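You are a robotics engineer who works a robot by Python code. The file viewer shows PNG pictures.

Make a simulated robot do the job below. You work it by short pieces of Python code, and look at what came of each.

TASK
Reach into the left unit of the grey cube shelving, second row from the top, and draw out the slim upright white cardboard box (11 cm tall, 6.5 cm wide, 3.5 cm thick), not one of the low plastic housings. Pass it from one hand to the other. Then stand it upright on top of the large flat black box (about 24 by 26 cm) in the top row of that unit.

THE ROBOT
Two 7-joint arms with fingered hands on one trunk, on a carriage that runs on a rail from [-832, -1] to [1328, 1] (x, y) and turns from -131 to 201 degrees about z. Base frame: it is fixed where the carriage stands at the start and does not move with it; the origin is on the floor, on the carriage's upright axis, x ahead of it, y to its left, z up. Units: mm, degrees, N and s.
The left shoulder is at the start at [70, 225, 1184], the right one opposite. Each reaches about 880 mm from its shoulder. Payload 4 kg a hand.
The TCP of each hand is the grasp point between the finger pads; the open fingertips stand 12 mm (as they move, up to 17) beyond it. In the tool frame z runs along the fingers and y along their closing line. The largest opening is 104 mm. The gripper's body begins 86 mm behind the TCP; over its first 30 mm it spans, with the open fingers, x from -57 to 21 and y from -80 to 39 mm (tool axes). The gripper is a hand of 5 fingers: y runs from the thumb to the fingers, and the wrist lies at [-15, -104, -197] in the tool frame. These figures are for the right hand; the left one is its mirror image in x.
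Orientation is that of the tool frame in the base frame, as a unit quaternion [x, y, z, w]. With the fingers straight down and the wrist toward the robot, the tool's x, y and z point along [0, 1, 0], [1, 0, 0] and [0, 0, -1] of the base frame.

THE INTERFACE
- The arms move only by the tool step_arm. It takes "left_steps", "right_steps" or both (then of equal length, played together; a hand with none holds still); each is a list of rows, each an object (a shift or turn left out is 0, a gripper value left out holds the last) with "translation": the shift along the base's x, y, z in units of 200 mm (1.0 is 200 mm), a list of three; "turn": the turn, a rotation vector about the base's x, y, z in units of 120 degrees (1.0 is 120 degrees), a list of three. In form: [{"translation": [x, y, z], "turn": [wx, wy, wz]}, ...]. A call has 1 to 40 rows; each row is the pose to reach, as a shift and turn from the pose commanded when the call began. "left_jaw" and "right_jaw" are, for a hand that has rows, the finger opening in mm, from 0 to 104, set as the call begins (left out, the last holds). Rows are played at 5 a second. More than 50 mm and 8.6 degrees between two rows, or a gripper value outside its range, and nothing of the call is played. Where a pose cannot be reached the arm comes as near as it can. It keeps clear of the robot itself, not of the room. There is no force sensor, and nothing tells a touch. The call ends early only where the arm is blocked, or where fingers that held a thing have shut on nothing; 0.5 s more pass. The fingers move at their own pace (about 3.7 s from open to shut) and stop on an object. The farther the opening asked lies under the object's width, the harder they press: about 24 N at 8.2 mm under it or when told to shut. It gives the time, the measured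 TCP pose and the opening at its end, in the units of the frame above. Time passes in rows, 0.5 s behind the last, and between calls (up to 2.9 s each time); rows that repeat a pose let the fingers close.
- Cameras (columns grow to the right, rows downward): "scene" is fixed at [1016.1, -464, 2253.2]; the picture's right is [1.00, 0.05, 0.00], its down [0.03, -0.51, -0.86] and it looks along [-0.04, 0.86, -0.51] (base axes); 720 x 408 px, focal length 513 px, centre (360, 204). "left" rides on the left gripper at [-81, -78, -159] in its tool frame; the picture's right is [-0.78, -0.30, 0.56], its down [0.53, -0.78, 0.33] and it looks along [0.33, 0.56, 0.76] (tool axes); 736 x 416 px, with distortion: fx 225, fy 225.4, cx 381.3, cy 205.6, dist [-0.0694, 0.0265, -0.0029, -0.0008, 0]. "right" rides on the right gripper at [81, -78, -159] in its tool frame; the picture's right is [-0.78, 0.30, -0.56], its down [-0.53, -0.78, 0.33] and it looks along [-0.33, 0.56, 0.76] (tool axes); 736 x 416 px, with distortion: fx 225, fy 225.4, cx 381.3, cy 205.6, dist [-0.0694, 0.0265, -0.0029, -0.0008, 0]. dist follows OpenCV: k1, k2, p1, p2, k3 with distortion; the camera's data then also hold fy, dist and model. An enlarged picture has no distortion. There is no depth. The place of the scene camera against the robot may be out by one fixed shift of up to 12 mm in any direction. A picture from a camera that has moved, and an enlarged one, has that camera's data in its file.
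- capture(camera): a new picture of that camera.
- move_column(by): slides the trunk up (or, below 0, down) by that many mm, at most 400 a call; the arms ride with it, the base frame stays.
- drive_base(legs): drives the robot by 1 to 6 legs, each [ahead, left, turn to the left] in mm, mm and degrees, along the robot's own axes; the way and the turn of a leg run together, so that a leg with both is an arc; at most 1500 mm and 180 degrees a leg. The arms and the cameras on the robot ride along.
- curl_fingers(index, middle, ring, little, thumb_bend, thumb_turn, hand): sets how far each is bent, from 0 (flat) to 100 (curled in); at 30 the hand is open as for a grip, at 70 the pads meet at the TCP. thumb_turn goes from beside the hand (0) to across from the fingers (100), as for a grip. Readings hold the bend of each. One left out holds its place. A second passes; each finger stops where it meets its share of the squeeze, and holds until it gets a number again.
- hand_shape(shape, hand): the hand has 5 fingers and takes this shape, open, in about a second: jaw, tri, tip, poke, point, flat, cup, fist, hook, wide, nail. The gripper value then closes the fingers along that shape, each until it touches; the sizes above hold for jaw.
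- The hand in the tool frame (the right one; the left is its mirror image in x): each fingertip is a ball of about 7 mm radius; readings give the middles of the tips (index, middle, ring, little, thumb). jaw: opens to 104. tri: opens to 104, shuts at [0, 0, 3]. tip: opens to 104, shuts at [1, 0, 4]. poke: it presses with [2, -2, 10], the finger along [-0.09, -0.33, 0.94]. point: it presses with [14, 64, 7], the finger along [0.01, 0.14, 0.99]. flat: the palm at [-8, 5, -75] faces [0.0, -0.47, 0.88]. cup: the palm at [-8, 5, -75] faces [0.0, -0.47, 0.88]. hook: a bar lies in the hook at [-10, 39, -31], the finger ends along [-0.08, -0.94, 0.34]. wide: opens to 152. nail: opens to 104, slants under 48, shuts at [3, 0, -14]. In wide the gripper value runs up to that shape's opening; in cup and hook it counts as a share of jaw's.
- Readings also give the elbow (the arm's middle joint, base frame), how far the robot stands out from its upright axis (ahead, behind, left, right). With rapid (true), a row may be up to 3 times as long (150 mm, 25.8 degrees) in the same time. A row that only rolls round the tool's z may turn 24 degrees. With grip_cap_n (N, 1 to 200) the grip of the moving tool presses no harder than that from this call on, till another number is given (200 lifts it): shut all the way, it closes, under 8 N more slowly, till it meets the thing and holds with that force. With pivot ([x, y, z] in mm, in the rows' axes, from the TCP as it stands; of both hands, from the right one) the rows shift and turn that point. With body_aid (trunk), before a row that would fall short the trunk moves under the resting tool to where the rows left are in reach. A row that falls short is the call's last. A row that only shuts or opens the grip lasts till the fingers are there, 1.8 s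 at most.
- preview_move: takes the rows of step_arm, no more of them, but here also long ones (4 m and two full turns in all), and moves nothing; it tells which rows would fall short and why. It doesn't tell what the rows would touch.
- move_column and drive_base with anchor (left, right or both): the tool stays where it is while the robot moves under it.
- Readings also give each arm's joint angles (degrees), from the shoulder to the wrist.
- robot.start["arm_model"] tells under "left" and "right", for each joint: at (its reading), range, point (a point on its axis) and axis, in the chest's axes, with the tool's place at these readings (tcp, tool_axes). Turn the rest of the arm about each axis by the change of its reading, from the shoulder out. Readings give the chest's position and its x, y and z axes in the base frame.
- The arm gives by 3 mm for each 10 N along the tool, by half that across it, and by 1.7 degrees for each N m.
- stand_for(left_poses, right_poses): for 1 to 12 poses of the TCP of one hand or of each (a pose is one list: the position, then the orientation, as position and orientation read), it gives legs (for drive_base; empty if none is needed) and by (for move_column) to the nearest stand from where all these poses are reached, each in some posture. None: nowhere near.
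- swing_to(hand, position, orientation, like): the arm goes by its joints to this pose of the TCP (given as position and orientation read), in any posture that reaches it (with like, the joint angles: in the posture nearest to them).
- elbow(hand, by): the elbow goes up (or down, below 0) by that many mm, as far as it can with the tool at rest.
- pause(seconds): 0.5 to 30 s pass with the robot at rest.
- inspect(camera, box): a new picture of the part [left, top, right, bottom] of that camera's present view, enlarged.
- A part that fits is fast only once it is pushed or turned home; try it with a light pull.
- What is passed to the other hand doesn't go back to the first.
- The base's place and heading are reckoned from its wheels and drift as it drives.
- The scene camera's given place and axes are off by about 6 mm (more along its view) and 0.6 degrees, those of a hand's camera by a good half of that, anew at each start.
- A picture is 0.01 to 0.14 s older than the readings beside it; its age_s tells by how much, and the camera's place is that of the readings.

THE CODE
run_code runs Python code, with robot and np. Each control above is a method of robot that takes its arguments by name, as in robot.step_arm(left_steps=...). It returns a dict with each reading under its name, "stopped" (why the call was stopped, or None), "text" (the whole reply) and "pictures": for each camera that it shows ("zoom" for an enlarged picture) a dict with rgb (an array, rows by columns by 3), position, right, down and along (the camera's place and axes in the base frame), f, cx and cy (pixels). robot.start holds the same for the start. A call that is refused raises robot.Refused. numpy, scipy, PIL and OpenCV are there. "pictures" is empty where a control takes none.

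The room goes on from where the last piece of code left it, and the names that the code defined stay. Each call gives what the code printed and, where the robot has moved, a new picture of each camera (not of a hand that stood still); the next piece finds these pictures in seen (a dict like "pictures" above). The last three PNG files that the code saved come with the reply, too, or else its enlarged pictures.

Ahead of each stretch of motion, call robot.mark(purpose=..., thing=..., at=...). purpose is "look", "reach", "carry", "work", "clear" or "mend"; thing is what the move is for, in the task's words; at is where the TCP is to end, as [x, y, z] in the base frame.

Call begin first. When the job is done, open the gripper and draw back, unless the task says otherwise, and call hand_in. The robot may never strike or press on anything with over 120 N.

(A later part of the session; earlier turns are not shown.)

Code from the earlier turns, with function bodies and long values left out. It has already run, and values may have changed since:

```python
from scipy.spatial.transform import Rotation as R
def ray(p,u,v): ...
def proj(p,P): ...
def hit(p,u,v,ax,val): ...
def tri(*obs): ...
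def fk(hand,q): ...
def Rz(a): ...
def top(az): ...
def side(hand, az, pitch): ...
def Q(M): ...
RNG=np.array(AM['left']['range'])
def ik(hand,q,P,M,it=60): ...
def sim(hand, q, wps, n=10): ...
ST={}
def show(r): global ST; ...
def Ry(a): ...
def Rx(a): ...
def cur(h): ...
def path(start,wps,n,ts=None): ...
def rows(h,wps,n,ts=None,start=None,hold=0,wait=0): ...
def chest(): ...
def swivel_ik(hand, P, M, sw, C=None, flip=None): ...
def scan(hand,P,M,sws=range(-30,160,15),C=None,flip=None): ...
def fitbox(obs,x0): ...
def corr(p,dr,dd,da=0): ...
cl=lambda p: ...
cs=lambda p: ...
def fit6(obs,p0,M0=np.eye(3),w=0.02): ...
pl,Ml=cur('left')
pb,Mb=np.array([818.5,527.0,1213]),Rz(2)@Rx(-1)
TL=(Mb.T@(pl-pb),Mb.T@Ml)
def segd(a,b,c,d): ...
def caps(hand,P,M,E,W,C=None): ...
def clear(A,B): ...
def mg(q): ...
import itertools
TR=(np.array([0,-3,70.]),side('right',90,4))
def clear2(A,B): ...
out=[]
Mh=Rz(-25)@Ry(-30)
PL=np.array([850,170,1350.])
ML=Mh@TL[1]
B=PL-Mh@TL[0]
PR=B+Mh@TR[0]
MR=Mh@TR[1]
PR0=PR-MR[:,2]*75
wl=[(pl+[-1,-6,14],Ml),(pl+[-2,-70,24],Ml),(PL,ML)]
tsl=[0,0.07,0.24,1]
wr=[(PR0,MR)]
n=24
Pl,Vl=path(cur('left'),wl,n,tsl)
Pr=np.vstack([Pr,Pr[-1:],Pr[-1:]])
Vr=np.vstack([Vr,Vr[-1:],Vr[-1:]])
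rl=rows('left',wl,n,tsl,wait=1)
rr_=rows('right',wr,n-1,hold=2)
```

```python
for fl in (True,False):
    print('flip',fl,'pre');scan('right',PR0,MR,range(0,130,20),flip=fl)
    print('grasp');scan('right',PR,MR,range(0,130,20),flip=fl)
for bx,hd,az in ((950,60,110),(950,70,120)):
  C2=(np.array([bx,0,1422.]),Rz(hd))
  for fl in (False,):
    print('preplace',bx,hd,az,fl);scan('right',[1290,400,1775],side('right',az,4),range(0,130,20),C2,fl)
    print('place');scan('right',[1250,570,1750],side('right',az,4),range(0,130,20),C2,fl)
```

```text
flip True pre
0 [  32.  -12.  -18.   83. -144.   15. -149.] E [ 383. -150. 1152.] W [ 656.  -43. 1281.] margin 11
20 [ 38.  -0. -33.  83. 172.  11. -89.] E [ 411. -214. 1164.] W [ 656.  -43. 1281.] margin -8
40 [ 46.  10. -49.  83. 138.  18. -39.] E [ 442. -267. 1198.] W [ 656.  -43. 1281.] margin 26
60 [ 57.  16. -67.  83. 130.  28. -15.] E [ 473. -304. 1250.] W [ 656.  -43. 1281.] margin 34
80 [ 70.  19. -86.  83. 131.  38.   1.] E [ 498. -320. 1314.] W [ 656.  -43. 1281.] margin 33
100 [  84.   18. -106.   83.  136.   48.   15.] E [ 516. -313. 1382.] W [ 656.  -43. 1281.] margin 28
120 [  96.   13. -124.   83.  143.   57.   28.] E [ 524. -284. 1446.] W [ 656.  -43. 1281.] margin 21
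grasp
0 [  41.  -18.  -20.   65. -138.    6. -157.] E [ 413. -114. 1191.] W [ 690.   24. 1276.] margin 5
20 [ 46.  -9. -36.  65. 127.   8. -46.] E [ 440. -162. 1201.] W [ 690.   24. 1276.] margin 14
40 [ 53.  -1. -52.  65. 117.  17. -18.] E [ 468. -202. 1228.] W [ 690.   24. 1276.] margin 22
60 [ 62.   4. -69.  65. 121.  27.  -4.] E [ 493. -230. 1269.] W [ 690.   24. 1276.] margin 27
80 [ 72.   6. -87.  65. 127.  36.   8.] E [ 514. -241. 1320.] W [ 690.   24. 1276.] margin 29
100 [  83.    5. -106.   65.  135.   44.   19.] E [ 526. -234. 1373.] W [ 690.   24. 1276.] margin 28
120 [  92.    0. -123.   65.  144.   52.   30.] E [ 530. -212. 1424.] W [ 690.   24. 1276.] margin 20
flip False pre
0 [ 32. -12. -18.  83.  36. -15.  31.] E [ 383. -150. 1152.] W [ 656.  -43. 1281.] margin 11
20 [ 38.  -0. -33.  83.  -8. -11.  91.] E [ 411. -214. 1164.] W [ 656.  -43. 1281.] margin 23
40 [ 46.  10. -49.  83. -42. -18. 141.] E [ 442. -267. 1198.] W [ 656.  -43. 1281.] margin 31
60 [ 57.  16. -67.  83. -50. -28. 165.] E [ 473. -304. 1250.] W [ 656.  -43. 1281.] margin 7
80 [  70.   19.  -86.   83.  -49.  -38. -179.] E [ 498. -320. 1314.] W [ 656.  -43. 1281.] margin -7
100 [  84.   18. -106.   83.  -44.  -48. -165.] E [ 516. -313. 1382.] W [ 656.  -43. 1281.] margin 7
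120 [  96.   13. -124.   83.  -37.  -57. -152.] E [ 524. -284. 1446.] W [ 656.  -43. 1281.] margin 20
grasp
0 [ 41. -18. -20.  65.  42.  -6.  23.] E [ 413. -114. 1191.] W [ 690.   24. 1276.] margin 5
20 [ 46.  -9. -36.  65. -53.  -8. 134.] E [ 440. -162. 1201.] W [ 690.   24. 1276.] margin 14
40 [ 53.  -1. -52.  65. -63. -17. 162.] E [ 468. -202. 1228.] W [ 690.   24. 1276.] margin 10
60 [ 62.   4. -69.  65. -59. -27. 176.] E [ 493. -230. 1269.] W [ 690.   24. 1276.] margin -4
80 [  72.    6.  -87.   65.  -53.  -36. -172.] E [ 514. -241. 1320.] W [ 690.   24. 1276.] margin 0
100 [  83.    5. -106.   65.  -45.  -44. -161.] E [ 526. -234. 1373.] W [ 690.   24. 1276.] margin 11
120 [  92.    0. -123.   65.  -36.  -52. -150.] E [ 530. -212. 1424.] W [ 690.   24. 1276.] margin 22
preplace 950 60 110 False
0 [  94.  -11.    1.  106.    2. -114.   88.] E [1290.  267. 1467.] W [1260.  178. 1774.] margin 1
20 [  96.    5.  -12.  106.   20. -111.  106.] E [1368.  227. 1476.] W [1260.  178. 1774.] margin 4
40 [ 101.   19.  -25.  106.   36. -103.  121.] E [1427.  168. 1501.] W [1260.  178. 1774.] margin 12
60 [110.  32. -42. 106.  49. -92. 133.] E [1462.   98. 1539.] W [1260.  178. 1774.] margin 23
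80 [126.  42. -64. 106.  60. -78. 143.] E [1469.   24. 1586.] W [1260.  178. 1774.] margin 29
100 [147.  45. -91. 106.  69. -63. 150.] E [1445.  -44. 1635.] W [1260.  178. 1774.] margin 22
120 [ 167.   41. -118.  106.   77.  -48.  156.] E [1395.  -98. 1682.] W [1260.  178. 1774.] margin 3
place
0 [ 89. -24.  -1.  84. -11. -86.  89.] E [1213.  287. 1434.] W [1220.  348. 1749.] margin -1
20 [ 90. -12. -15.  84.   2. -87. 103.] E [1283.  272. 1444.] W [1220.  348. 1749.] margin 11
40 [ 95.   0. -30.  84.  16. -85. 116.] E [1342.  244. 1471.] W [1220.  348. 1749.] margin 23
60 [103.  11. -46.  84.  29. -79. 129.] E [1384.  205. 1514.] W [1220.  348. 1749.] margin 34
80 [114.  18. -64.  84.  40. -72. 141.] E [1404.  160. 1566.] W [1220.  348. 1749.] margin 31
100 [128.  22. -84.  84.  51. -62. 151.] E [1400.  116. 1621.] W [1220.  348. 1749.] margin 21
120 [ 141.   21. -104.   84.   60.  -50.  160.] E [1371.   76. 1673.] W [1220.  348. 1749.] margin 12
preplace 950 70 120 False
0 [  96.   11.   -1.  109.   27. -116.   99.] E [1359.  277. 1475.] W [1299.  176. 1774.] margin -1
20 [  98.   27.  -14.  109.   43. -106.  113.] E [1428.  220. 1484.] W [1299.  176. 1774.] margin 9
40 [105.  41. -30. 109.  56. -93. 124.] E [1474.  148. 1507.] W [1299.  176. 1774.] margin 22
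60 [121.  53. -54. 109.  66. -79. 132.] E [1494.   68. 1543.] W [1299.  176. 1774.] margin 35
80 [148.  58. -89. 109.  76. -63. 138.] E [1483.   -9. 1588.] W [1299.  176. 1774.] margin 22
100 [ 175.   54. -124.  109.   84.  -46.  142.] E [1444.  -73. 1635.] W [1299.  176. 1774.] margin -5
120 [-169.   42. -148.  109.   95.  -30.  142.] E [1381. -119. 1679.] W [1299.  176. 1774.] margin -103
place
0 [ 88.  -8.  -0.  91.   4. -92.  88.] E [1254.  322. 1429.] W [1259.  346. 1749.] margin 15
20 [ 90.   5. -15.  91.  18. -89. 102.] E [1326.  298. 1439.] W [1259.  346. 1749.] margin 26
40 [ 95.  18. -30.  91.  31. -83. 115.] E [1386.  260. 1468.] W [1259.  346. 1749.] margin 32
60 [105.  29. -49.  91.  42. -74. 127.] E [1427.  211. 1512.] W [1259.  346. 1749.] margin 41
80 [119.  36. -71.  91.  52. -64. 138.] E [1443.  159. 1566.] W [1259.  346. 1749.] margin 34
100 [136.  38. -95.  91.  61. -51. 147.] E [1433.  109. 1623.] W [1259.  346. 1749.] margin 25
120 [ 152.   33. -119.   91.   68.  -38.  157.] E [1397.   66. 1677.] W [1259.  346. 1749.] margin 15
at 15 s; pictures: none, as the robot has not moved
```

```python
out=[]
for x,y,z,yaw,tau,al in itertools.product((820,870),(130,190,250),(1350,1430,1510),(-30,-15,0),(0,10,20,30),(-30,-20,-10,0)):
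    Mh=Rz(yaw)@Rx(al)@Ry(-tau);PL=np.array([x,y,z],float);ML=Mh@TL[1];B=PL-Mh@TL[0];PR=B+Mh@TR[0];MR=Mh@TR[1]
    l=swivel_ik('left',PL,ML,85)
    if l is None or mg(l[0])<3: continue
    Rs=[swivel_ik('right',PR,MR,sw,flip=True) for sw in (30,50,70)]
    if None in Rs: continue
    m=[mg(r_[0]) if r_[0][4]<0 else -20 for r_ in Rs]
    if max(m)<3: continue
    c=clear2(caps('left',PL,ML,*l[1:]),caps('right',PR,MR,*Rs[1][1:]))
    out.append((min(mg(l[0]),m[1],c[0]/2),(x,y,z,yaw,tau,al),mg(l[0]),m,c,l[1].round(),Rs[1][0].round()))
out.sort(key=lambda o:-o[0])
for o in out[:15]:print(o)
print('other branch')
out=[]
for x,y,z,yaw,tau,al in itertools.product((840,870),(130,190),(1350,1400,1450),(-35,-25,-15),(15,25,35),(-20,-10,0)):
    Mh=Rz(yaw)@Rx(al)@Ry(-tau);PL=np.array([x,y,z],float);ML=Mh@TL[1];B=PL-Mh@TL[0];PR=B+Mh@TR[0];MR=Mh@TR[1]
    l=swivel_ik('left',PL,ML,62)
    if l is None or mg(l[0])<3: continue
    Rs=[swivel_ik('right',PR,MR,sw,flip=False) for sw in (30,45,60)]
    if None in Rs: continue
    m=[mg(r_[0]) for r_ in Rs]
    c=clear2(caps('left',PL,ML,*l[1:]),caps('right',PR,MR,*Rs[1][1:]))
    out.append((min(mg(l[0]),m[1],c[0]/2,abs(Rs[1][0][5])-10),(x,y,z,yaw,tau,al),mg(l[0]),m,c,l[1].round(),Rs[1][0].round()))
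out.sort(key=lambda o:-o[0])
for o in out[:15]:print(o)
```

```text
(22.5, (820, 190, 1510, -15, 30, -30), 25, [15, 23, 29], (45, 'fore', 'cam'), array([ 455.,  403., 1538.]), array([  80.,    0.,  -49.,   70., -140.,   47., -114.]))
(22.5, (870, 130, 1350, -15, 20, -30), 32, [18, 23, 26], (45, 'fore', 'cam'), array([ 503.,  350., 1465.]), array([  67.,    7.,  -53.,   69., -141.,   36., -111.]))
(22.5, (870, 130, 1350, -15, 30, -30), 23, [23, 30, 29], (45, 'fore', 'cam'), array([ 497.,  368., 1452.]), array([  67.,    8.,  -53.,   66., -134.,   29., -126.]))
(22.5, (870, 130, 1350, -15, 30, -20), 25, [24, 29, 5], (45, 'fore', 'cam'), array([ 503.,  355., 1448.]), array([  63.,    8.,  -54.,   66., -135.,   17., -121.]))
(22.5, (870, 130, 1430, -15, 10, -30), 23, [15, 25, 33], (45, 'fore', 'cam'), array([ 508.,  296., 1520.]), array([  76.,    5.,  -50.,   68., -139.,   51., -102.]))
(22.5, (870, 130, 1430, -15, 20, -30), 27, [19, 27, 34], (45, 'fore', 'cam'), array([ 501.,  331., 1509.]), array([  75.,    6.,  -50.,   68., -137.,   43., -112.]))
(22.5, (870, 130, 1430, -15, 20, -20), 23, [20, 24, 24], (45, 'fore', 'cam'), array([ 506.,  318., 1505.]), array([  71.,    8.,  -51.,   70., -140.,   33., -105.]))
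(22.5, (870, 130, 1430, -15, 30, -30), 28, [22, 30, 35], (45, 'fore', 'cam'), array([ 495.,  354., 1496.]), array([  74.,    7.,  -51.,   66., -131.,   36., -126.]))
(22.5, (870, 130, 1430, -15, 30, -20), 26, [23, 30, 24], (45, 'fore', 'cam'), array([ 501.,  342., 1492.]), array([  70.,    8.,  -52.,   67., -134.,   24., -119.]))
(22.5, (870, 130, 1510, -15, 20, -30), 23, [19, 27, 32], (45, 'fore', 'cam'), array([ 495.,  297., 1553.]), array([  83.,    4.,  -48.,   63., -132.,   49., -115.]))
(22.5, (870, 130, 1510, -15, 30, -30), 27, [20, 28, 33], (45, 'fore', 'cam'), array([ 491.,  329., 1540.]), array([  82.,    5.,  -48.,   62., -127.,   41., -127.]))
(22.5, (870, 130, 1510, -15, 30, -20), 23, [22, 30, 35], (45, 'fore', 'cam'), array([ 497.,  319., 1535.]), array([  78.,    7.,  -49.,   65., -130.,   31., -120.]))
(22.5, (870, 190, 1350, -15, 30, -30), 28, [16, 23, 23], (45, 'fore', 'cam'), array([ 476.,  406., 1452.]), array([  69.,   -0.,  -55.,   59., -140.,   27., -121.]))
(22.5, (870, 190, 1430, -15, 30, -20), 29, [16, 23, 16], (45, 'fore', 'cam'), array([ 483.,  383., 1491.]), array([  72.,   -0.,  -53.,   60., -141.,   23., -113.]))
(22, (820, 130, 1510, -15, 30, -30), 22, [21, 29, 36], (45, 'fore', 'cam'), array([ 478.,  364., 1538.]), array([  78.,    9.,  -48.,   77., -135.,   48., -116.]))
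other branch
(22.5, (840, 130, 1350, -35, 25, -20), 27, [22, 28, 33], (45, 'fore', 'cam'), array([ 492.,  374., 1376.]), array([ 56.,   5., -54.,  84.,  -9., -47., 108.]))
(22.5, (840, 130, 1350, -35, 25, -10), 25, [22, 28, 32], (45, 'fore', 'cam'), array([ 493.,  367., 1366.]), array([ 54.,   5., -55.,  82., -25., -39., 126.]))
(22.5, (840, 130, 1350, -35, 35, -20), 33, [23, 29, 34], (45, 'fore', 'cam'), array([ 479.,  391., 1355.]), array([ 55.,   6., -54.,  83., -13., -39., 103.]))
(22.5, (840, 130, 1400, -35, 25, -20), 24, [20, 27, 33], (45, 'fore', 'cam'), array([ 498.,  366., 1408.]), array([ 61.,   4., -52.,  85.,  -4., -51., 104.]))
(22.5, (840, 130, 1400, -35, 35, -20), 29, [22, 29, 34], (45, 'fore', 'cam'), array([ 487.,  385., 1386.]), array([ 60.,   6., -51.,  84.,  -6., -43.,  98.]))
(22.5, (840, 130, 1400, -35, 35, -10), 28, [22, 29, 34], (45, 'fore', 'cam'), array([ 489.,  379., 1375.]), array([ 57.,   6., -53.,  82., -24., -35., 117.]))
(22.5, (840, 130, 1450, -35, 35, -20), 27, [21, 28, 33], (45, 'fore', 'cam'), array([ 494.,  377., 1418.]), array([ 64.,   5., -49.,  85.,  -1., -47.,  93.]))
(22.5, (840, 130, 1450, -35, 35, -10), 25, [21, 28, 33], (45, 'fore', 'cam'), array([ 496.,  372., 1408.]), array([ 61.,   5., -51.,  83., -16., -39., 110.]))
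(22.5, (840, 130, 1450, -35, 35, 0), 24, [21, 27, 25], (45, 'fore', 'cam'), array([ 497.,  367., 1395.]), array([ 59.,   4., -53.,  80., -37., -34., 133.]))
(22.5, (840, 190, 1350, -25, 25, -20), 23, [17, 23, 27], (45, 'fore', 'cam'), array([ 479.,  397., 1374.]), array([ 60.,  -0., -55.,  74.,  -1., -36., 101.]))
(22.5, (870, 130, 1350, -35, 25, -20), 31, [20, 26, 31], (45, 'fore', 'cam'), array([ 501.,  357., 1385.]), array([ 59.,   3., -53.,  76.,  -8., -42., 108.]))
(22.5, (870, 130, 1350, -35, 25, -10), 29, [20, 26, 30], (45, 'fore', 'cam'), array([ 501.,  352., 1374.]), array([ 56.,   3., -55.,  74., -25., -35., 127.]))
(22.5, (870, 130, 1350, -35, 35, -20), 36, [21, 27, 32], (45, 'fore', 'cam'), array([ 488.,  376., 1363.]), array([ 58.,   4., -53.,  75., -13., -34., 103.]))
(22.5, (870, 130, 1400, -35, 25, -20), 27, [19, 26, 31], (45, 'fore', 'cam'), array([ 506.,  349., 1416.]), array([ 63.,   3., -51.,  77.,  -3., -46., 103.]))
(22.5, (870, 130, 1400, -35, 25, -10), 26, [20, 26, 31], (45, 'fore', 'cam'), array([ 507.,  345., 1405.]), array([ 60.,   3., -53.,  76., -17., -38., 120.]))
at 15 s; pictures: none, as the robot has not moved
```

```python
def ho(x,y,z,yaw,tau,al):
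    Mh=Rz(yaw)@Rx(al)@Ry(-tau);PL=np.array([x,y,z],float);ML=Mh@TL[1];B=PL-Mh@TL[0]
    return PL,ML,B+Mh@TR[0],Mh@TR[1],B,Mh
for cfg in ((860,140,1400,-15,20,-28),(860,140,1400,-20,20,-30),(850,150,1420,-20,15,-30),(850,150,1420,-10,20,-35)):
    PL,ML,PR,MR,B,Mh=ho(*cfg);PR0=PR-MR[:,2]*75
    print('=====',cfg,PR0)
    scan('left',PL,ML,(10,35,60,85));scan('right',PR0,MR,(40,70,100,125));scan('right',PR,MR,(40,70,100,125))
    wl=[(pl+[-1,-6,14],Ml),(pl+[-2,-70,24],Ml),(PL,ML)]
    rl=rows('left',wl,24,tsl,wait=1,hold=6)
    rr_=rows('right',[(PR0,MR)],23,hold=2)
    rr_=rr_+[{'translation':((PR0+(PR-PR0)*t-cur('right')[0])/200).tolist(),'turn':rr_[-1]['turn']} for t in np.linspace(0,1,7)[1:]]
    print(robot.preview_move(left_steps=rl,right_steps=rr_)['text'].split('\nleft fing')[0])
```

```text
===== (860, 140, 1400, -15, 20, -28) [ 841.537   66.369 1421.851]
10 [  74.   -2.  -11.   68.   -1. -111.  100.] E [ 521.  209. 1346.] W [ 730.  151. 1582.] margin 4
35 [  79.   11.  -32.   68.   25. -108.  115.] E [ 522.  277. 1373.] W [ 730.  151. 1582.] margin 7
60 [  88.   21.  -56.   68.   48. -100.  127.] E [ 514.  328. 1424.] W [ 730.  151. 1582.] margin 15
85 [102.  25. -82.  68.  69. -87. 134.] E [ 497.  352. 1491.] W [ 730.  151. 1582.] margin 28
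40 [  67.   11.  -39.   81. -139.   51. -116.] E [ 504. -276. 1303.] W [ 697.  -94. 1482.] margin 25
70 [  82.   22.  -67.   81. -131.   36.  -96.] E [ 510. -335. 1386.] W [ 697.  -94. 1482.] margin 33
100 [ 102.   24.  -99.   81. -133.   21.  -68.] E [ 501. -347. 1488.] W [ 697.  -94. 1482.] margin 31
125 [ 118.   18. -124.   81. -164.   12.  -16.] E [ 484. -317. 1567.] W [ 697.  -94. 1482.] margin 0
40 [  66.    3.  -43.   71. -144.   44. -115.] E [ 507. -229. 1299.] W [ 716.  -33. 1443.] margin 20
70 [  80.   12.  -70.   71. -138.   32.  -92.] E [ 522. -279. 1373.] W [ 716.  -33. 1443.] margin 26
100 [  98.   14.  -99.   71. -142.   20.  -61.] E [ 522. -287. 1463.] W [ 716.  -33. 1443.] margin 22
125 [ 111.    9. -122.   71. -167.   13.  -14.] E [ 510. -261. 1533.] W [ 716.  -33. 1443.] margin -3
left rows 24 max step 24.1 mm 3.1 deg
right rows 23 max step 16.3 mm 3.5 deg
every row is in reach
===== (860, 140, 1400, -20, 20, -30) [ 835.466   69.019 1424.487]
10 [  74.   -0.  -10.   68.    5. -110.   97.] E [ 522.  219. 1347.] W [ 734.  168. 1582.] margin 5
35 [  79.   12.  -32.   68.   30. -106.  111.] E [ 521.  286. 1374.] W [ 734.  168. 1582.] margin 9
60 [ 88.  22. -56.  68.  53. -97. 122.] E [ 511.  337. 1425.] W [ 734.  168. 1582.] margin 18
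85 [102.  27. -83.  68.  73. -84. 129.] E [ 494.  360. 1492.] W [ 734.  168. 1582.] margin 31
40 [  67.    9.  -40.   84. -148.   57. -109.] E [ 505. -268. 1302.] W [ 679.  -76. 1492.] margin 16
70 [  83.   21.  -67.   84. -139.   44.  -87.] E [ 512. -330. 1389.] W [ 679.  -76. 1492.] margin 25
100 [ 103.   23.  -98.   84. -138.   30.  -62.] E [ 501. -343. 1494.] W [ 679.  -76. 1492.] margin 26
125 [ 120.   18. -123.   84. -150.   20.  -28.] E [ 481. -313. 1576.] W [ 679.  -76. 1492.] margin 14
40 [  66.    2.  -44.   73. -153.   49. -107.] E [ 507. -222. 1299.] W [ 702.  -18. 1450.] margin 11
70 [  81.   11.  -70.   73. -146.   39.  -84.] E [ 523. -274. 1375.] W [ 702.  -18. 1450.] margin 18
100 [  98.   13.  -98.   73. -145.   29.  -57.] E [ 522. -283. 1468.] W [ 702.  -18. 1450.] margin 19
125 [ 112.    8. -121.   73. -154.   21.  -25.] E [ 508. -256. 1540.] W [ 702.  -18. 1450.] margin 10
left rows 24 max step 24.1 mm 3.4 deg
right rows 23 max step 16.0 mm 3.4 deg
every row is in reach
===== (850, 150, 1420, -20, 15, -30) [ 824.116   79.486 1444.448]
10 [  79.    0.  -10.   64.    6. -115.   93.] E [ 527.  223. 1375.] W [ 738.  178. 1612.] margin 0
35 [  83.   12.  -32.   64.   32. -110.  107.] E [ 523.  286. 1399.] W [ 738.  178. 1612.] margin 5
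60 [  92.   22.  -56.   64.   56. -101.  117.] E [ 511.  333. 1447.] W [ 738.  178. 1612.] margin 14
85 [105.  26. -83.  64.  78. -88. 122.] E [ 492.  355. 1508.] W [ 738.  178. 1612.] margin 27
40 [  69.    7.  -40.   85. -149.   63. -102.] E [ 512. -255. 1317.] W [ 666.  -60. 1519.] margin 15
70 [  85.   19.  -66.   85. -138.   51.  -83.] E [ 516. -319. 1403.] W [ 666.  -60. 1519.] margin 26
100 [ 106.   22.  -96.   85. -132.   36.  -61.] E [ 500. -335. 1509.] W [ 666.  -60. 1519.] margin 32
125 [ 122.   17. -121.   85. -135.   23.  -37.] E [ 474. -307. 1590.] W [ 666.  -60. 1519.] margin 26
40 [  68.   -0.  -44.   74. -155.   56. -101.] E [ 511. -211. 1311.] W [ 689.   -2. 1477.] margin 9
70 [  83.   10.  -69.   74. -145.   46.  -80.] E [ 526. -264. 1389.] W [ 689.   -2. 1477.] margin 19
100 [ 101.   12.  -97.   74. -138.   34.  -58.] E [ 521. -275. 1483.] W [ 689.   -2. 1477.] margin 26
125 [ 115.    7. -120.   74. -140.   24.  -34.] E [ 502. -251. 1556.] W [ 689.   -2. 1477.] margin 24
left rows 24 max step 23.7 mm 3.3 deg
right rows 23 max step 15.5 mm 3.4 deg
every row is in reach
===== (850, 150, 1420, -10, 20, -35) [ 838.585   78.22  1450.938]
10 [  76.    0.  -10.   69.    5. -115.  107.] E [ 524.  221. 1357.] W [ 723.  171. 1603.] margin 0
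35 [  80.   13.  -31.   69.   31. -111.  122.] E [ 521.  290. 1384.] W [ 723.  171. 1603.] margin 4
60 [  90.   23.  -55.   69.   54. -101.  133.] E [ 509.  341. 1436.] W [ 723.  171. 1603.] margin 14
85 [104.  28. -82.  69.  75. -88. 140.] E [ 489.  365. 1503.] W [ 723.  171. 1603.] margin 27
40 [  74.    8.  -39.   74. -131.   58. -126.] E [ 519. -258. 1344.] W [ 711.  -85. 1534.] margin 31
70 [  88.   18.  -66.   74. -116.   43. -113.] E [ 518. -315. 1420.] W [ 711.  -85. 1534.] margin 41
100 [ 106.   21.  -97.   74. -100.   25. -103.] E [ 502. -328. 1512.] W [ 711.  -85. 1534.] margin 44
125 [ 121.   16. -122.   74.  -81.   10. -102.] E [ 480. -302. 1583.] W [ 711.  -85. 1534.] margin 25
40 [  72.    1.  -42.   67. -136.   51. -125.] E [ 517. -218. 1330.] W [ 722.  -28. 1487.] margin 24
70 [  85.   10.  -69.   67. -122.   38. -110.] E [ 527. -266. 1400.] W [ 722.  -28. 1487.] margin 33
100 [ 101.   12.  -97.   67. -110.   23.  -95.] E [ 520. -277. 1485.] W [ 722.  -28. 1487.] margin 35
125 [ 114.    8. -121.   67. -105.    9.  -79.] E [ 504. -254. 1550.] W [ 722.  -28. 1487.] margin 26
left rows 24 max step 23.7 mm 3.5 deg
right rows 23 max step 16.3 mm 3.1 deg
every row is in reach
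at 15 s; pictures: scene
```

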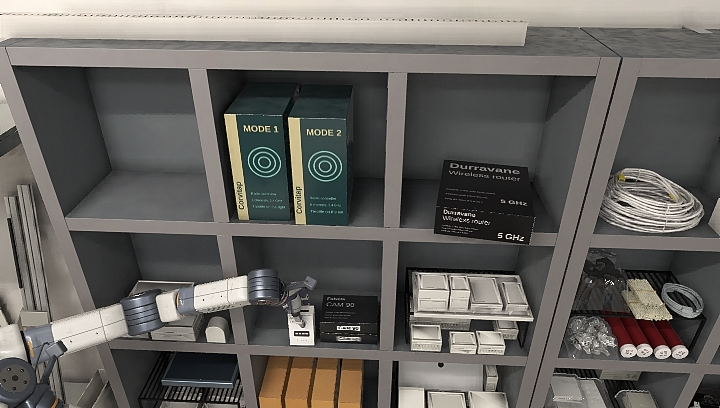

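```python
PL,ML,PR,MR,B,Mh=ho(860,140,1390,-18,22,-30);PR0=PR-MR[:,2]*75
robot.mark(purpose='carry',thing='slim upright white cardboard box',at=PL.tolist())
r=robot.step_arm(left_steps=rows('left',[(pl+[-1,-4,16],Ml)],3,wait=1),left_jaw=23,grip_cap_n=15);show(r)
print(r['left_fingertips'],r['left_bend'])
L10=robot.inspect(camera='left',box=[310,170,470,320])['pictures']['zoom']
Z10=robot.inspect(camera='scene',box=[240,280,380,360])['pictures']['zoom']
```

```text
left rows 3 max step 7.3 mm 0.0 deg
stopped: None t 16.4
left [821.7, 523.8, 1319.2] [0.0, 0.991, 0.001, 0.131] gap 28.4 q [81.9, 41.4, -52.9, 55.2, 26.2, -99.4, 91.2] elbow [454.7, 436.5, 1394.2]
right [570.4, 32.1, 1427.8] [0.707, 0.707, -0.001, 0.0] gap 103.5 q [130.4, 16.6, -94.0, 108.3, -87.9, 86.1, -88.6] elbow [443.4, -301.5, 1635.5]
base [117.6, 0.3, -0.0] chest [120.7, -0.5, 1423.0] out [1428.0, 1172.0, 582.0, 360.0]
[[-5.3, 20.7, 3.6], [11.4, 19.9, 4.6], [26.9, 19.9, -0.5], [43.7, 15.7, -11.5], [-0.1, -23.7, 2.7]] [60.0, 60.0, 61.0, 65.0, 57.0, 100.0]
at 16 s; pictures: scene, left, 051_zoom.png, 052_zoom.png
```

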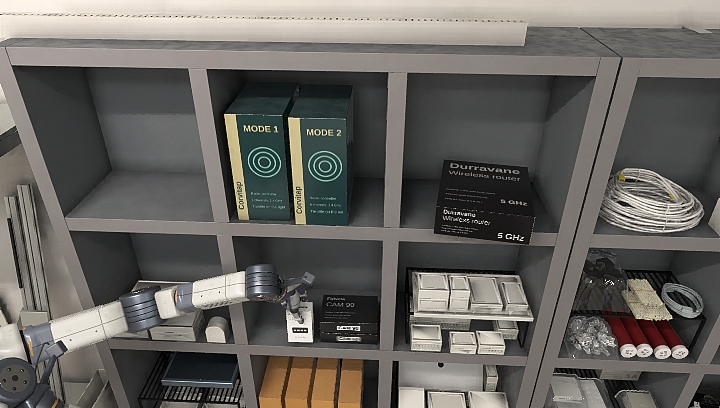

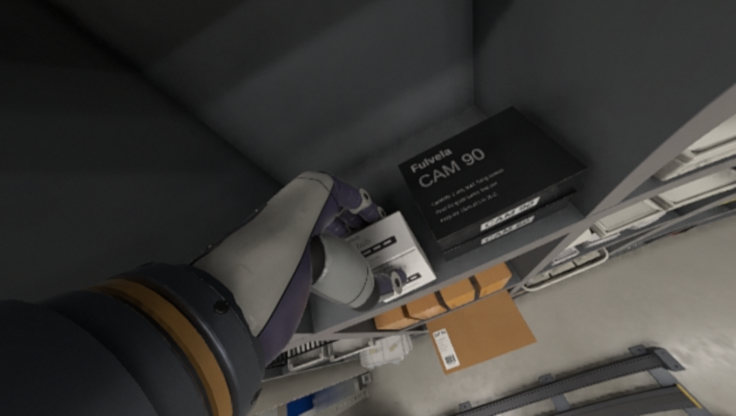

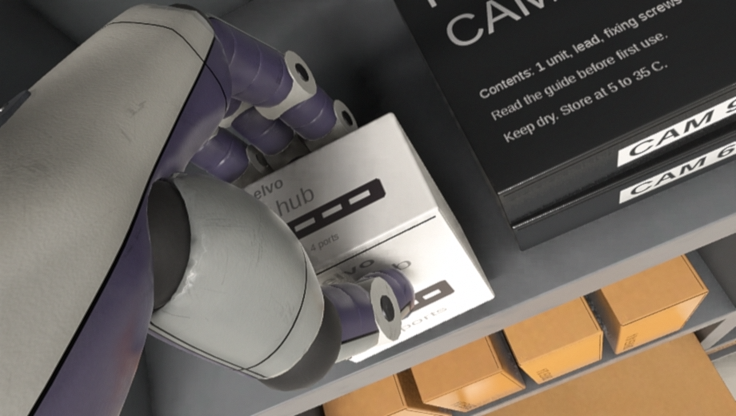

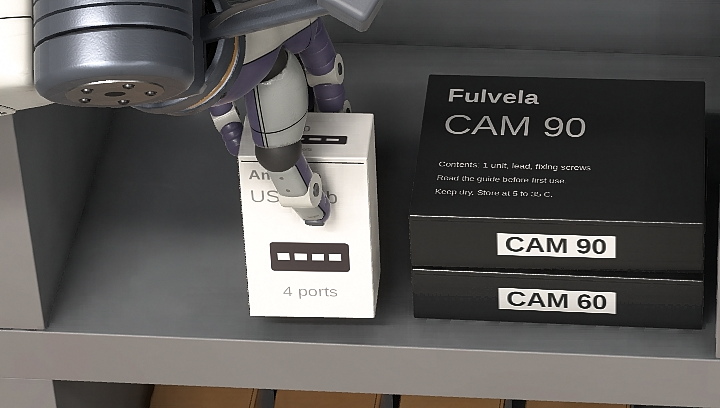

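```python
pl,Ml=cur('left')
wl=[(pl+[-1,-65,8],Ml),(PL,ML)];tsl=[0,0.2,1]
n=20
Pl,Vl=path(cur('left'),wl,n,tsl);Pr,Vr=path(cur('right'),[(PR0,MR)],n)
cm=[]
for i in range(n):
    A=R.from_rotvec(Vl[i]).as_matrix()@cur('left')[1];Bm=R.from_rotvec(Vr[i]).as_matrix()@cur('right')[1]
    l=swivel_ik('left',Pl[i],A,60);rr=[swivel_ik('right',Pr[i],Bm,sw) for sw in (90,140)]
    cm.append(min(clear2(caps('left',Pl[i],A,*l[1:]),caps('right',Pr[i],Bm,*x[1:])) for x in rr))
print(min(cm))
rl=rows('left',wl,n,tsl);rr_=rows('right',[(PR0,MR)],n)
t=robot.preview_move(left_steps=rl,right_steps=rr_)['text'];print(t)
if t.startswith('every row') and min(cm)[0]>30:
    robot.mark(purpose='carry',thing='slim upright white cardboard box',at=PL.tolist())
    r=robot.step_arm(left_steps=rl,right_steps=rr_,right_jaw=100);show(r)
    print(r['left_fingertips'],r['right_fingertips'])
    L11=robot.inspect(camera='left',box=[310,170,470,320])['pictures']['zoom']
    R11=robot.inspect(camera='right',box=[260,140,480,350])['pictures']['zoom']
```

```text
(88, 'hand', 'thumb')
left rows 20 max step 27.4 mm 4.0 deg
right rows 20 max step 18.6 mm 3.9 deg
every row is in reach
left fingertips at the last pose, as now bent (base frame): [[872.0, 154.0, 1381.0], [858.0, 154.0, 1372.0], [843.0, 156.0, 1366.0], [823.0, 159.0, 1368.0], [854.0, 118.0, 1400.0]]
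right fingertips at the last pose, as now bent (base frame): [[893.0, 67.0, 1437.0], [897.0, 57.0, 1424.0], [899.0, 44.0, 1413.0], [895.0, 20.0, 1411.0], [784.0, 75.0, 1395.0]]
stopped: None t 20.9
left [860.0, 138.4, 1390.3] [0.076, 0.917, -0.282, 0.27] gap 28.4 q [79.1, 15.9, -38.9, 71.1, 35.3, -103.4, 119.5] elbow [517.0, 307.5, 1377.1]
right [839.9, 66.3, 1415.3] [0.606, 0.64, 0.433, -0.19] gap 96.5 q [96.6, 24.6, -90.1, 83.2, -136.6, 29.2, -73.1] elbow [506.6, -346.4, 1460.0]
base [117.6, 0.3, -0.0] chest [120.8, -0.2, 1423.2] out [1428.0, 1172.0, 385.0, 414.0]
[[-5.9, 19.7, 3.7], [11.3, 19.8, 3.9], [26.9, 19.9, -0.5], [43.7, 15.7, -11.5], [-0.1, -23.7, 2.7]] [[5.9, 56.7, 3.0], [-10.9, 57.5, 3.6], [-28.4, 56.8, 0.2], [-43.2, 55.8, -17.5], [-0.8, -58.0, 2.5]]
at 21 s; pictures: scene, right, left, 056_zoom.png, 057_zoom.png
```

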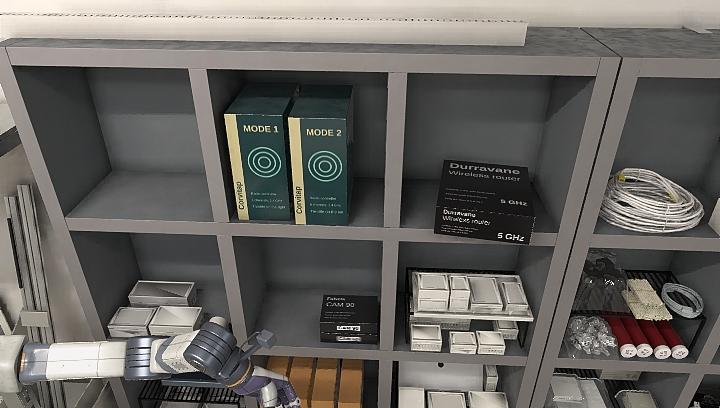

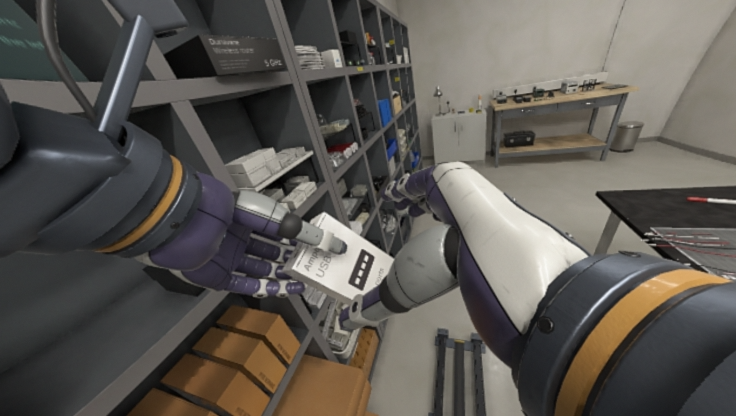

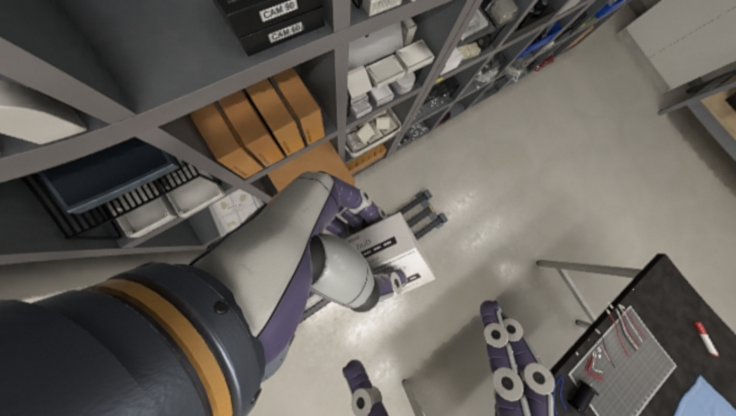

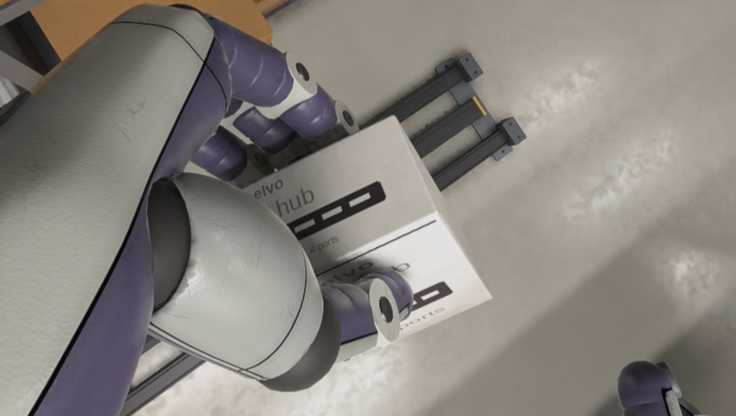

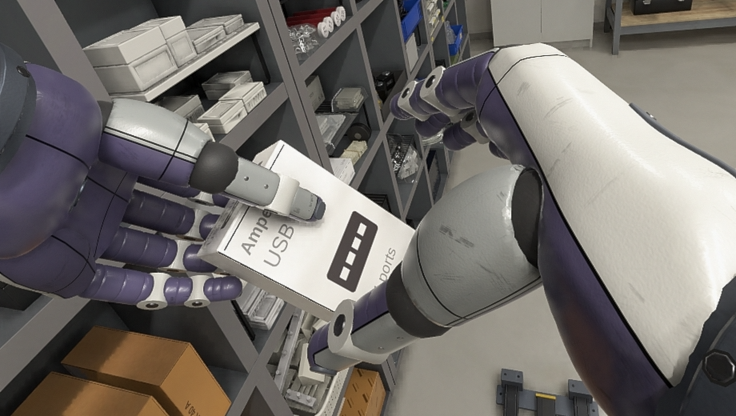

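```python
R12=robot.inspect(camera='right',box=[270,190,430,330])['pictures']['zoom']
L12=robot.inspect(camera='left',box=[310,170,470,320])['pictures']['zoom']
L13=robot.inspect(camera='left',box=[320,260,580,416])['pictures']['zoom']
pl,Ml=cur('left');pr_,Mr=cur('right')
tl=pl+np.array(ST['left_fingertips'])@Ml.T;tr=pr_+np.array(ST['right_fingertips'])@Mr.T
print('R11 own',proj(R11,tr).round(),'R12 left tips',proj(R12,tl).round(),proj(R12,tr).round(),'L13',proj(L13,tr).round(),R11['f'],R12['f'],L13['f'])
oR=[(R11,'FRT',(281,140)),(R11,'FLT',(217,251)),(R11,'BLT',(198,257)),(R11,'FRB',(417,231))]
oL=[(L11,'BRT',(394,115)),(L11,'FRT',(437,211)),(L11,'FRB',(492,299))]
print('plan',B)
for o in (oR,oR+oL,oR+[(cl(p),k,uv) for p,k,uv in oL]):
    pb,Mb=fit6(o,B,Mh);print(((tl-pb)@Mb).round(1),R.from_matrix(Mh.T@Mb).as_rotvec(degrees=True))
```

```text
R11 own [[408. 105.]
 [432. 121.]
 [460. 138.]
 [503. 144.]
 [339. 344.]] R12 left tips [[295. 161.]
 [286. 204.]
 [266. 243.]
 [230. 285.]
 [341. 161.]] [[488.  11.]
 [524.  36.]
 [566.  60.]
 [631.  69.]
 [384. 370.]] L13 [[473. 126.]
 [473. 132.]
 [476. 152.]
 [506. 218.]
 [115. 286.]] 430.6 647.4 560.4
plan [ 875.359   90.269 1315.215]
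fit [ 874.8   97.2 1317.9    1.3   -0.8    0.3] res [-1.3  0.4  1.3  0.2 -0.8 -1.   0.7  0.4]
[[ 12.9  15.4  82.1]
 [ -3.7  15.8  77.5]
 [-19.9  16.3  77.8]
 [-39.   12.5  84.3]
 [  6.1 -27.9  81.9]] [ 1.395 -0.467 -0.451]
fit [ 869.2   90.9 1323.6    2.1   -1.2   -1. ] res [ 1.5 -2.4  0.8  0.5 -1.3 -1.8  5.6  1.4 -3.  -4.2 -1.   2.5 -0.3 -1.4]
[[ 14.2  25.8  79.6]
 [ -2.4  25.8  74.9]
 [-18.6  25.8  75.1]
 [-37.7  21.6  81.3]
 [  8.4 -17.6  79.6]] [ 1.764  0.076 -1.903]
fit [ 871.6   93.5 1320.7    1.3   -0.8   -0.8] res [ 0.2 -0.9  0.7  0.1 -0.8 -1.5  3.7  1.4 -2.2 -3.  -0.3  2.   0.3 -0.9]
[[ 13.5  20.4  81.3]
 [ -3.1  20.6  76.6]
 [-19.3  20.8  76.8]
 [-38.4  16.8  83. ]
 [  7.3 -22.9  80.8]] [ 1.074  0.121 -1.336]
at 21 s; pictures: 059_zoom.png, 060_zoom.png, 061_zoom.png
```

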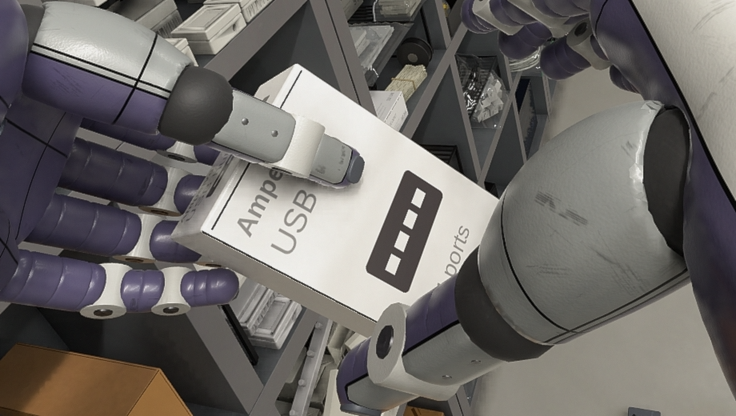

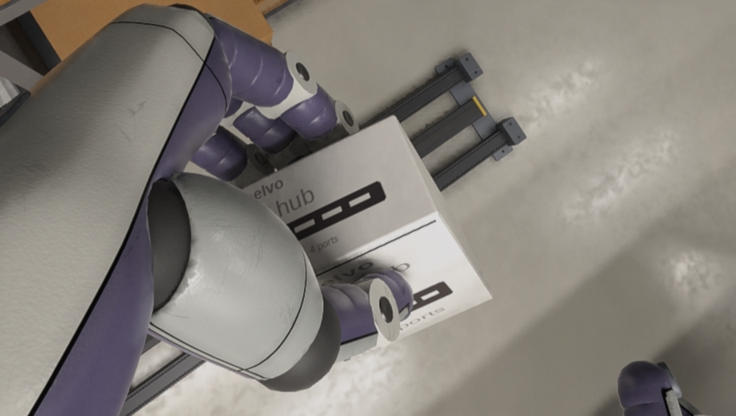

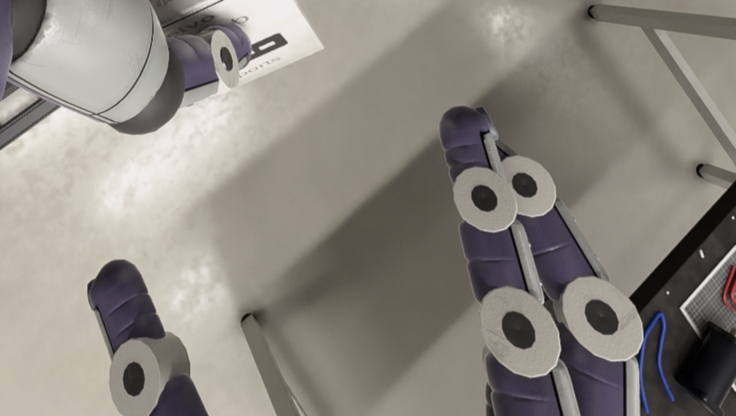

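```python
pb=np.array([871.8,92.6,1320.8]);Mb=Mh@R.from_rotvec([1.0,0,-0.8],degrees=True).as_matrix()
TR=(np.array([0,-1,67.]),side('right',90,4))
PR=pb+Mb@TR[0];MR=Mb@TR[1]
rr_=rows('right',[(PR,MR)],7)
t=robot.preview_move(right_steps=rr_)['text'];print(t,PR)
if t.startswith('every row'):
    robot.mark(purpose='reach',thing='slim upright white cardboard box',at=PR.round().tolist())
    r=robot.step_arm(right_steps=rr_);show(r)
    R13=robot.inspect(camera='right',box=[270,150,470,360])['pictures']['zoom']
    L14=robot.inspect(camera='left',box=[310,170,520,350])['pictures']['zoom']
```

```text
right rows 7 max step 14.7 mm 0.2 deg
every row is in reach
right fingertips at the last pose, as now bent (base frame): [[908.0, 128.0, 1397.0], [912.0, 119.0, 1384.0], [914.0, 106.0, 1373.0], [911.0, 82.0, 1370.0], [802.0, 138.0, 1355.0]] [ 856.933  128.097 1375.654]
stopped: None t 22.9
left [860.1, 138.8, 1390.4] [0.077, 0.917, -0.282, 0.27] gap 26.9 q [79.1, 16.0, -38.9, 71.1, 35.3, -103.4, 119.4] elbow [517.0, 307.5, 1377.1]
right [854.6, 129.9, 1376.5] [0.605, 0.634, 0.441, -0.192] gap 96.5 q [89.6, 14.2, -87.0, 74.0, -147.3, 29.4, -68.5] elbow [525.8, -289.6, 1420.8]
base [117.6, 0.3, -0.0] chest [120.9, -0.3, 1423.2] out [1428.0, 1172.0, 385.0, 357.0]
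at 23 s; pictures: scene, right, 064_zoom.png, 065_zoom.png
```

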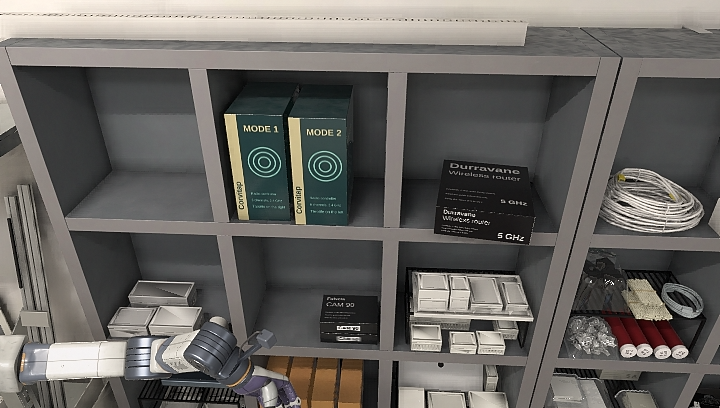

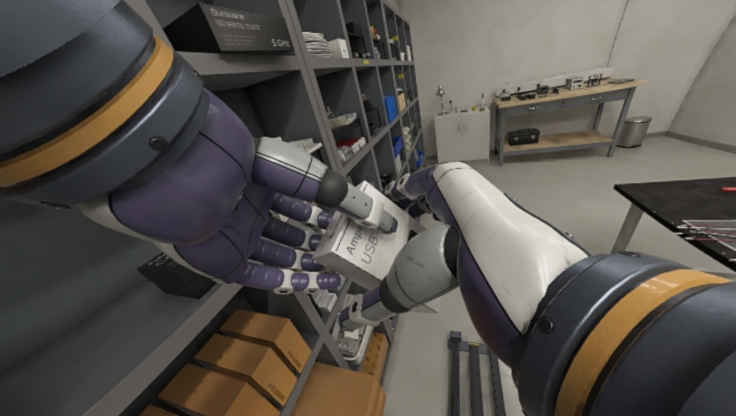

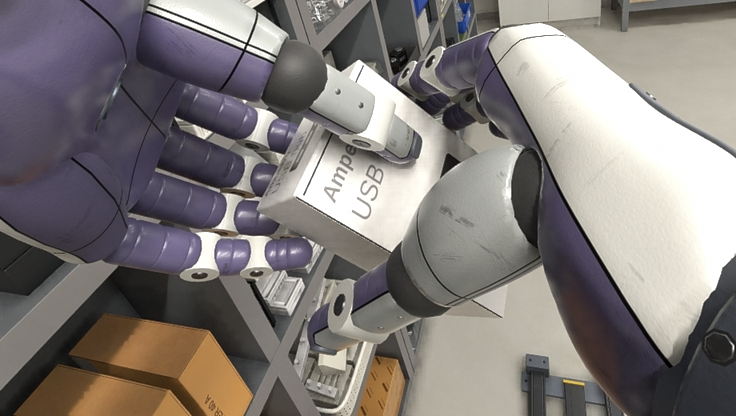

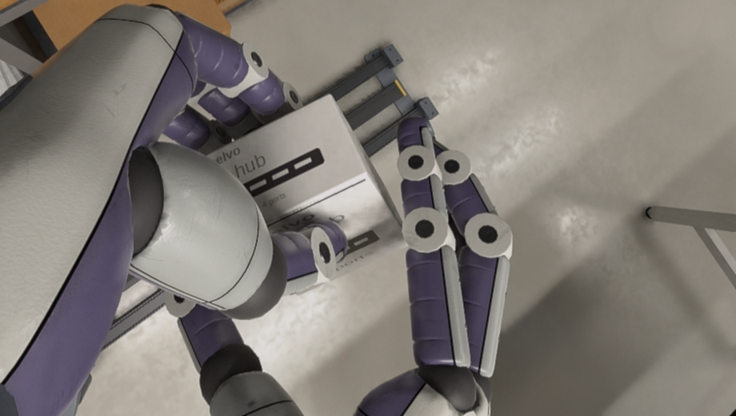

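```python
pl,Ml=cur('left');pr_,Mr=cur('right')
tl=pl+np.array(ST['left_fingertips'])@Ml.T;tr=pr_+np.array(ST['right_fingertips'])@Mr.T
oR2=[(R13,'FRT',(359,60)),(R13,'FLT',(293,197)),(R13,'BLT',(257,208)),(R13,'FLB',(502,316))]
for o in (oR2,oR+oR2,oR+oR2+[(cl(p),k,uv) for p,k,uv in oL]):
    pb2,Mb2=fit6(o,pb,Mb);print(((tl-pb2)@Mb2).round(1)[[0,3,4]],'\n',((tr-pb2)@Mb2).round(1))
print(proj(L14,tr).round())
```

```text
fit [ 872.7   94.2 1320.2   -0.9   -0.4   -1.7] res [ 0.1 -0.  -0.1 -0.   0.   0.1 -0.  -0. ]
[[ 12.3  17.7  82.3]
 [-39.5  13.4  83.8]
 [  6.7 -25.7  80.7]] 
 [[ 53.8   0.5  74.6]
 [ 54.6   0.3  57.8]
 [ 54.   -3.9  40.5]
 [ 53.5 -22.2  26.5]
 [-60.8  -3.1  67.9]]
fit [ 873.3   95.7 1319.2   -0.3    0.    -0.1] res [-1.4 -0.3  0.1 -0.4 -1.1 -1.5  1.8  0.8 -0.1  0.5  1.3  0.3 -0.1  1.  -0.6 -0.5]
[[ 13.1  17.   82. ]
 [-38.8  13.9  83.8]
 [  6.4 -26.3  81.3]] 
 [[ 54.1  -1.3  74.5]
 [ 54.8  -1.8  57.7]
 [ 54.   -6.3  40.4]
 [ 53.  -24.9  26.8]
 [-60.6  -2.3  68.4]]
fit [ 872.    94.  1320.9    0.3   -0.8   -1.3] res [-0.5 -0.9 -0.5  0.3 -1.3 -2.1  3.4  1.1  1.7 -0.9  1.3  0.7  0.1  0.2  0.4  0.7 -1.9 -3.8 -0.9  1.6  0.3 -0.9]
[[ 13.   20.3  81.3]
 [-38.8  15.8  83.1]
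 [  7.6 -23.2  80.7]] 
 [[ 54.6   3.1  73.8]
 [ 55.3   2.5  57. ]
 [ 54.6  -2.1  39.8]
 [ 54.1 -20.7  26.2]
 [-60.1  -1.1  67.7]]
[[412. 123.]
 [420. 139.]
 [428. 163.]
 [449. 210.]
 [167. 248.]]
at 23 s; pictures: none, as the robot has not moved
```

```python
d=Mb@np.array([2.3,0,0])
robot.mark(purpose='reach',thing='slim upright white cardboard box',at=(pr_+d).round().tolist())
r=robot.step_arm(right_steps=[{'translation':(d/200).tolist()}]*9,right_jaw=50,grip_cap_n=15);show(r)
print(r['left_fingertips'],r['right_fingertips'],r['right_bend'])
R14=robot.inspect(camera='right',box=[270,150,470,360])['pictures']['zoom']
L15=robot.inspect(camera='left',box=[310,170,520,350])['pictures']['zoom']
```

```text
stopped: None t 24.8
left [860.1, 138.6, 1390.5] [0.078, 0.917, -0.282, 0.27] gap 27.2 q [79.1, 16.0, -38.9, 71.0, 35.3, -103.4, 119.4] elbow [517.0, 307.5, 1377.1]
right [856.8, 130.0, 1376.3] [0.604, 0.635, 0.441, -0.191] gap 59.3 q [89.9, 14.1, -87.2, 73.5, -146.7, 29.0, -68.9] elbow [522.7, -287.8, 1422.1]
base [117.6, 0.3, -0.0] chest [120.8, -0.4, 1423.2] out [1428.0, 1172.0, 385.0, 356.0]
[[-5.9, 19.7, 3.7], [11.3, 19.8, 3.9], [27.4, 20.2, -0.6], [43.7, 15.7, -11.5], [-0.1, -23.7, 2.7]] [[6.5, 38.1, 3.7], [-11.1, 38.7, 3.5], [-27.1, 37.4, -0.1], [-42.7, 36.5, -13.5], [0.6, -36.5, 3.2]] [47.0, 47.0, 47.0, 50.0, 48.0, 99.0]
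at 25 s; pictures: scene, right, 068_zoom.png, 069_zoom.png
```

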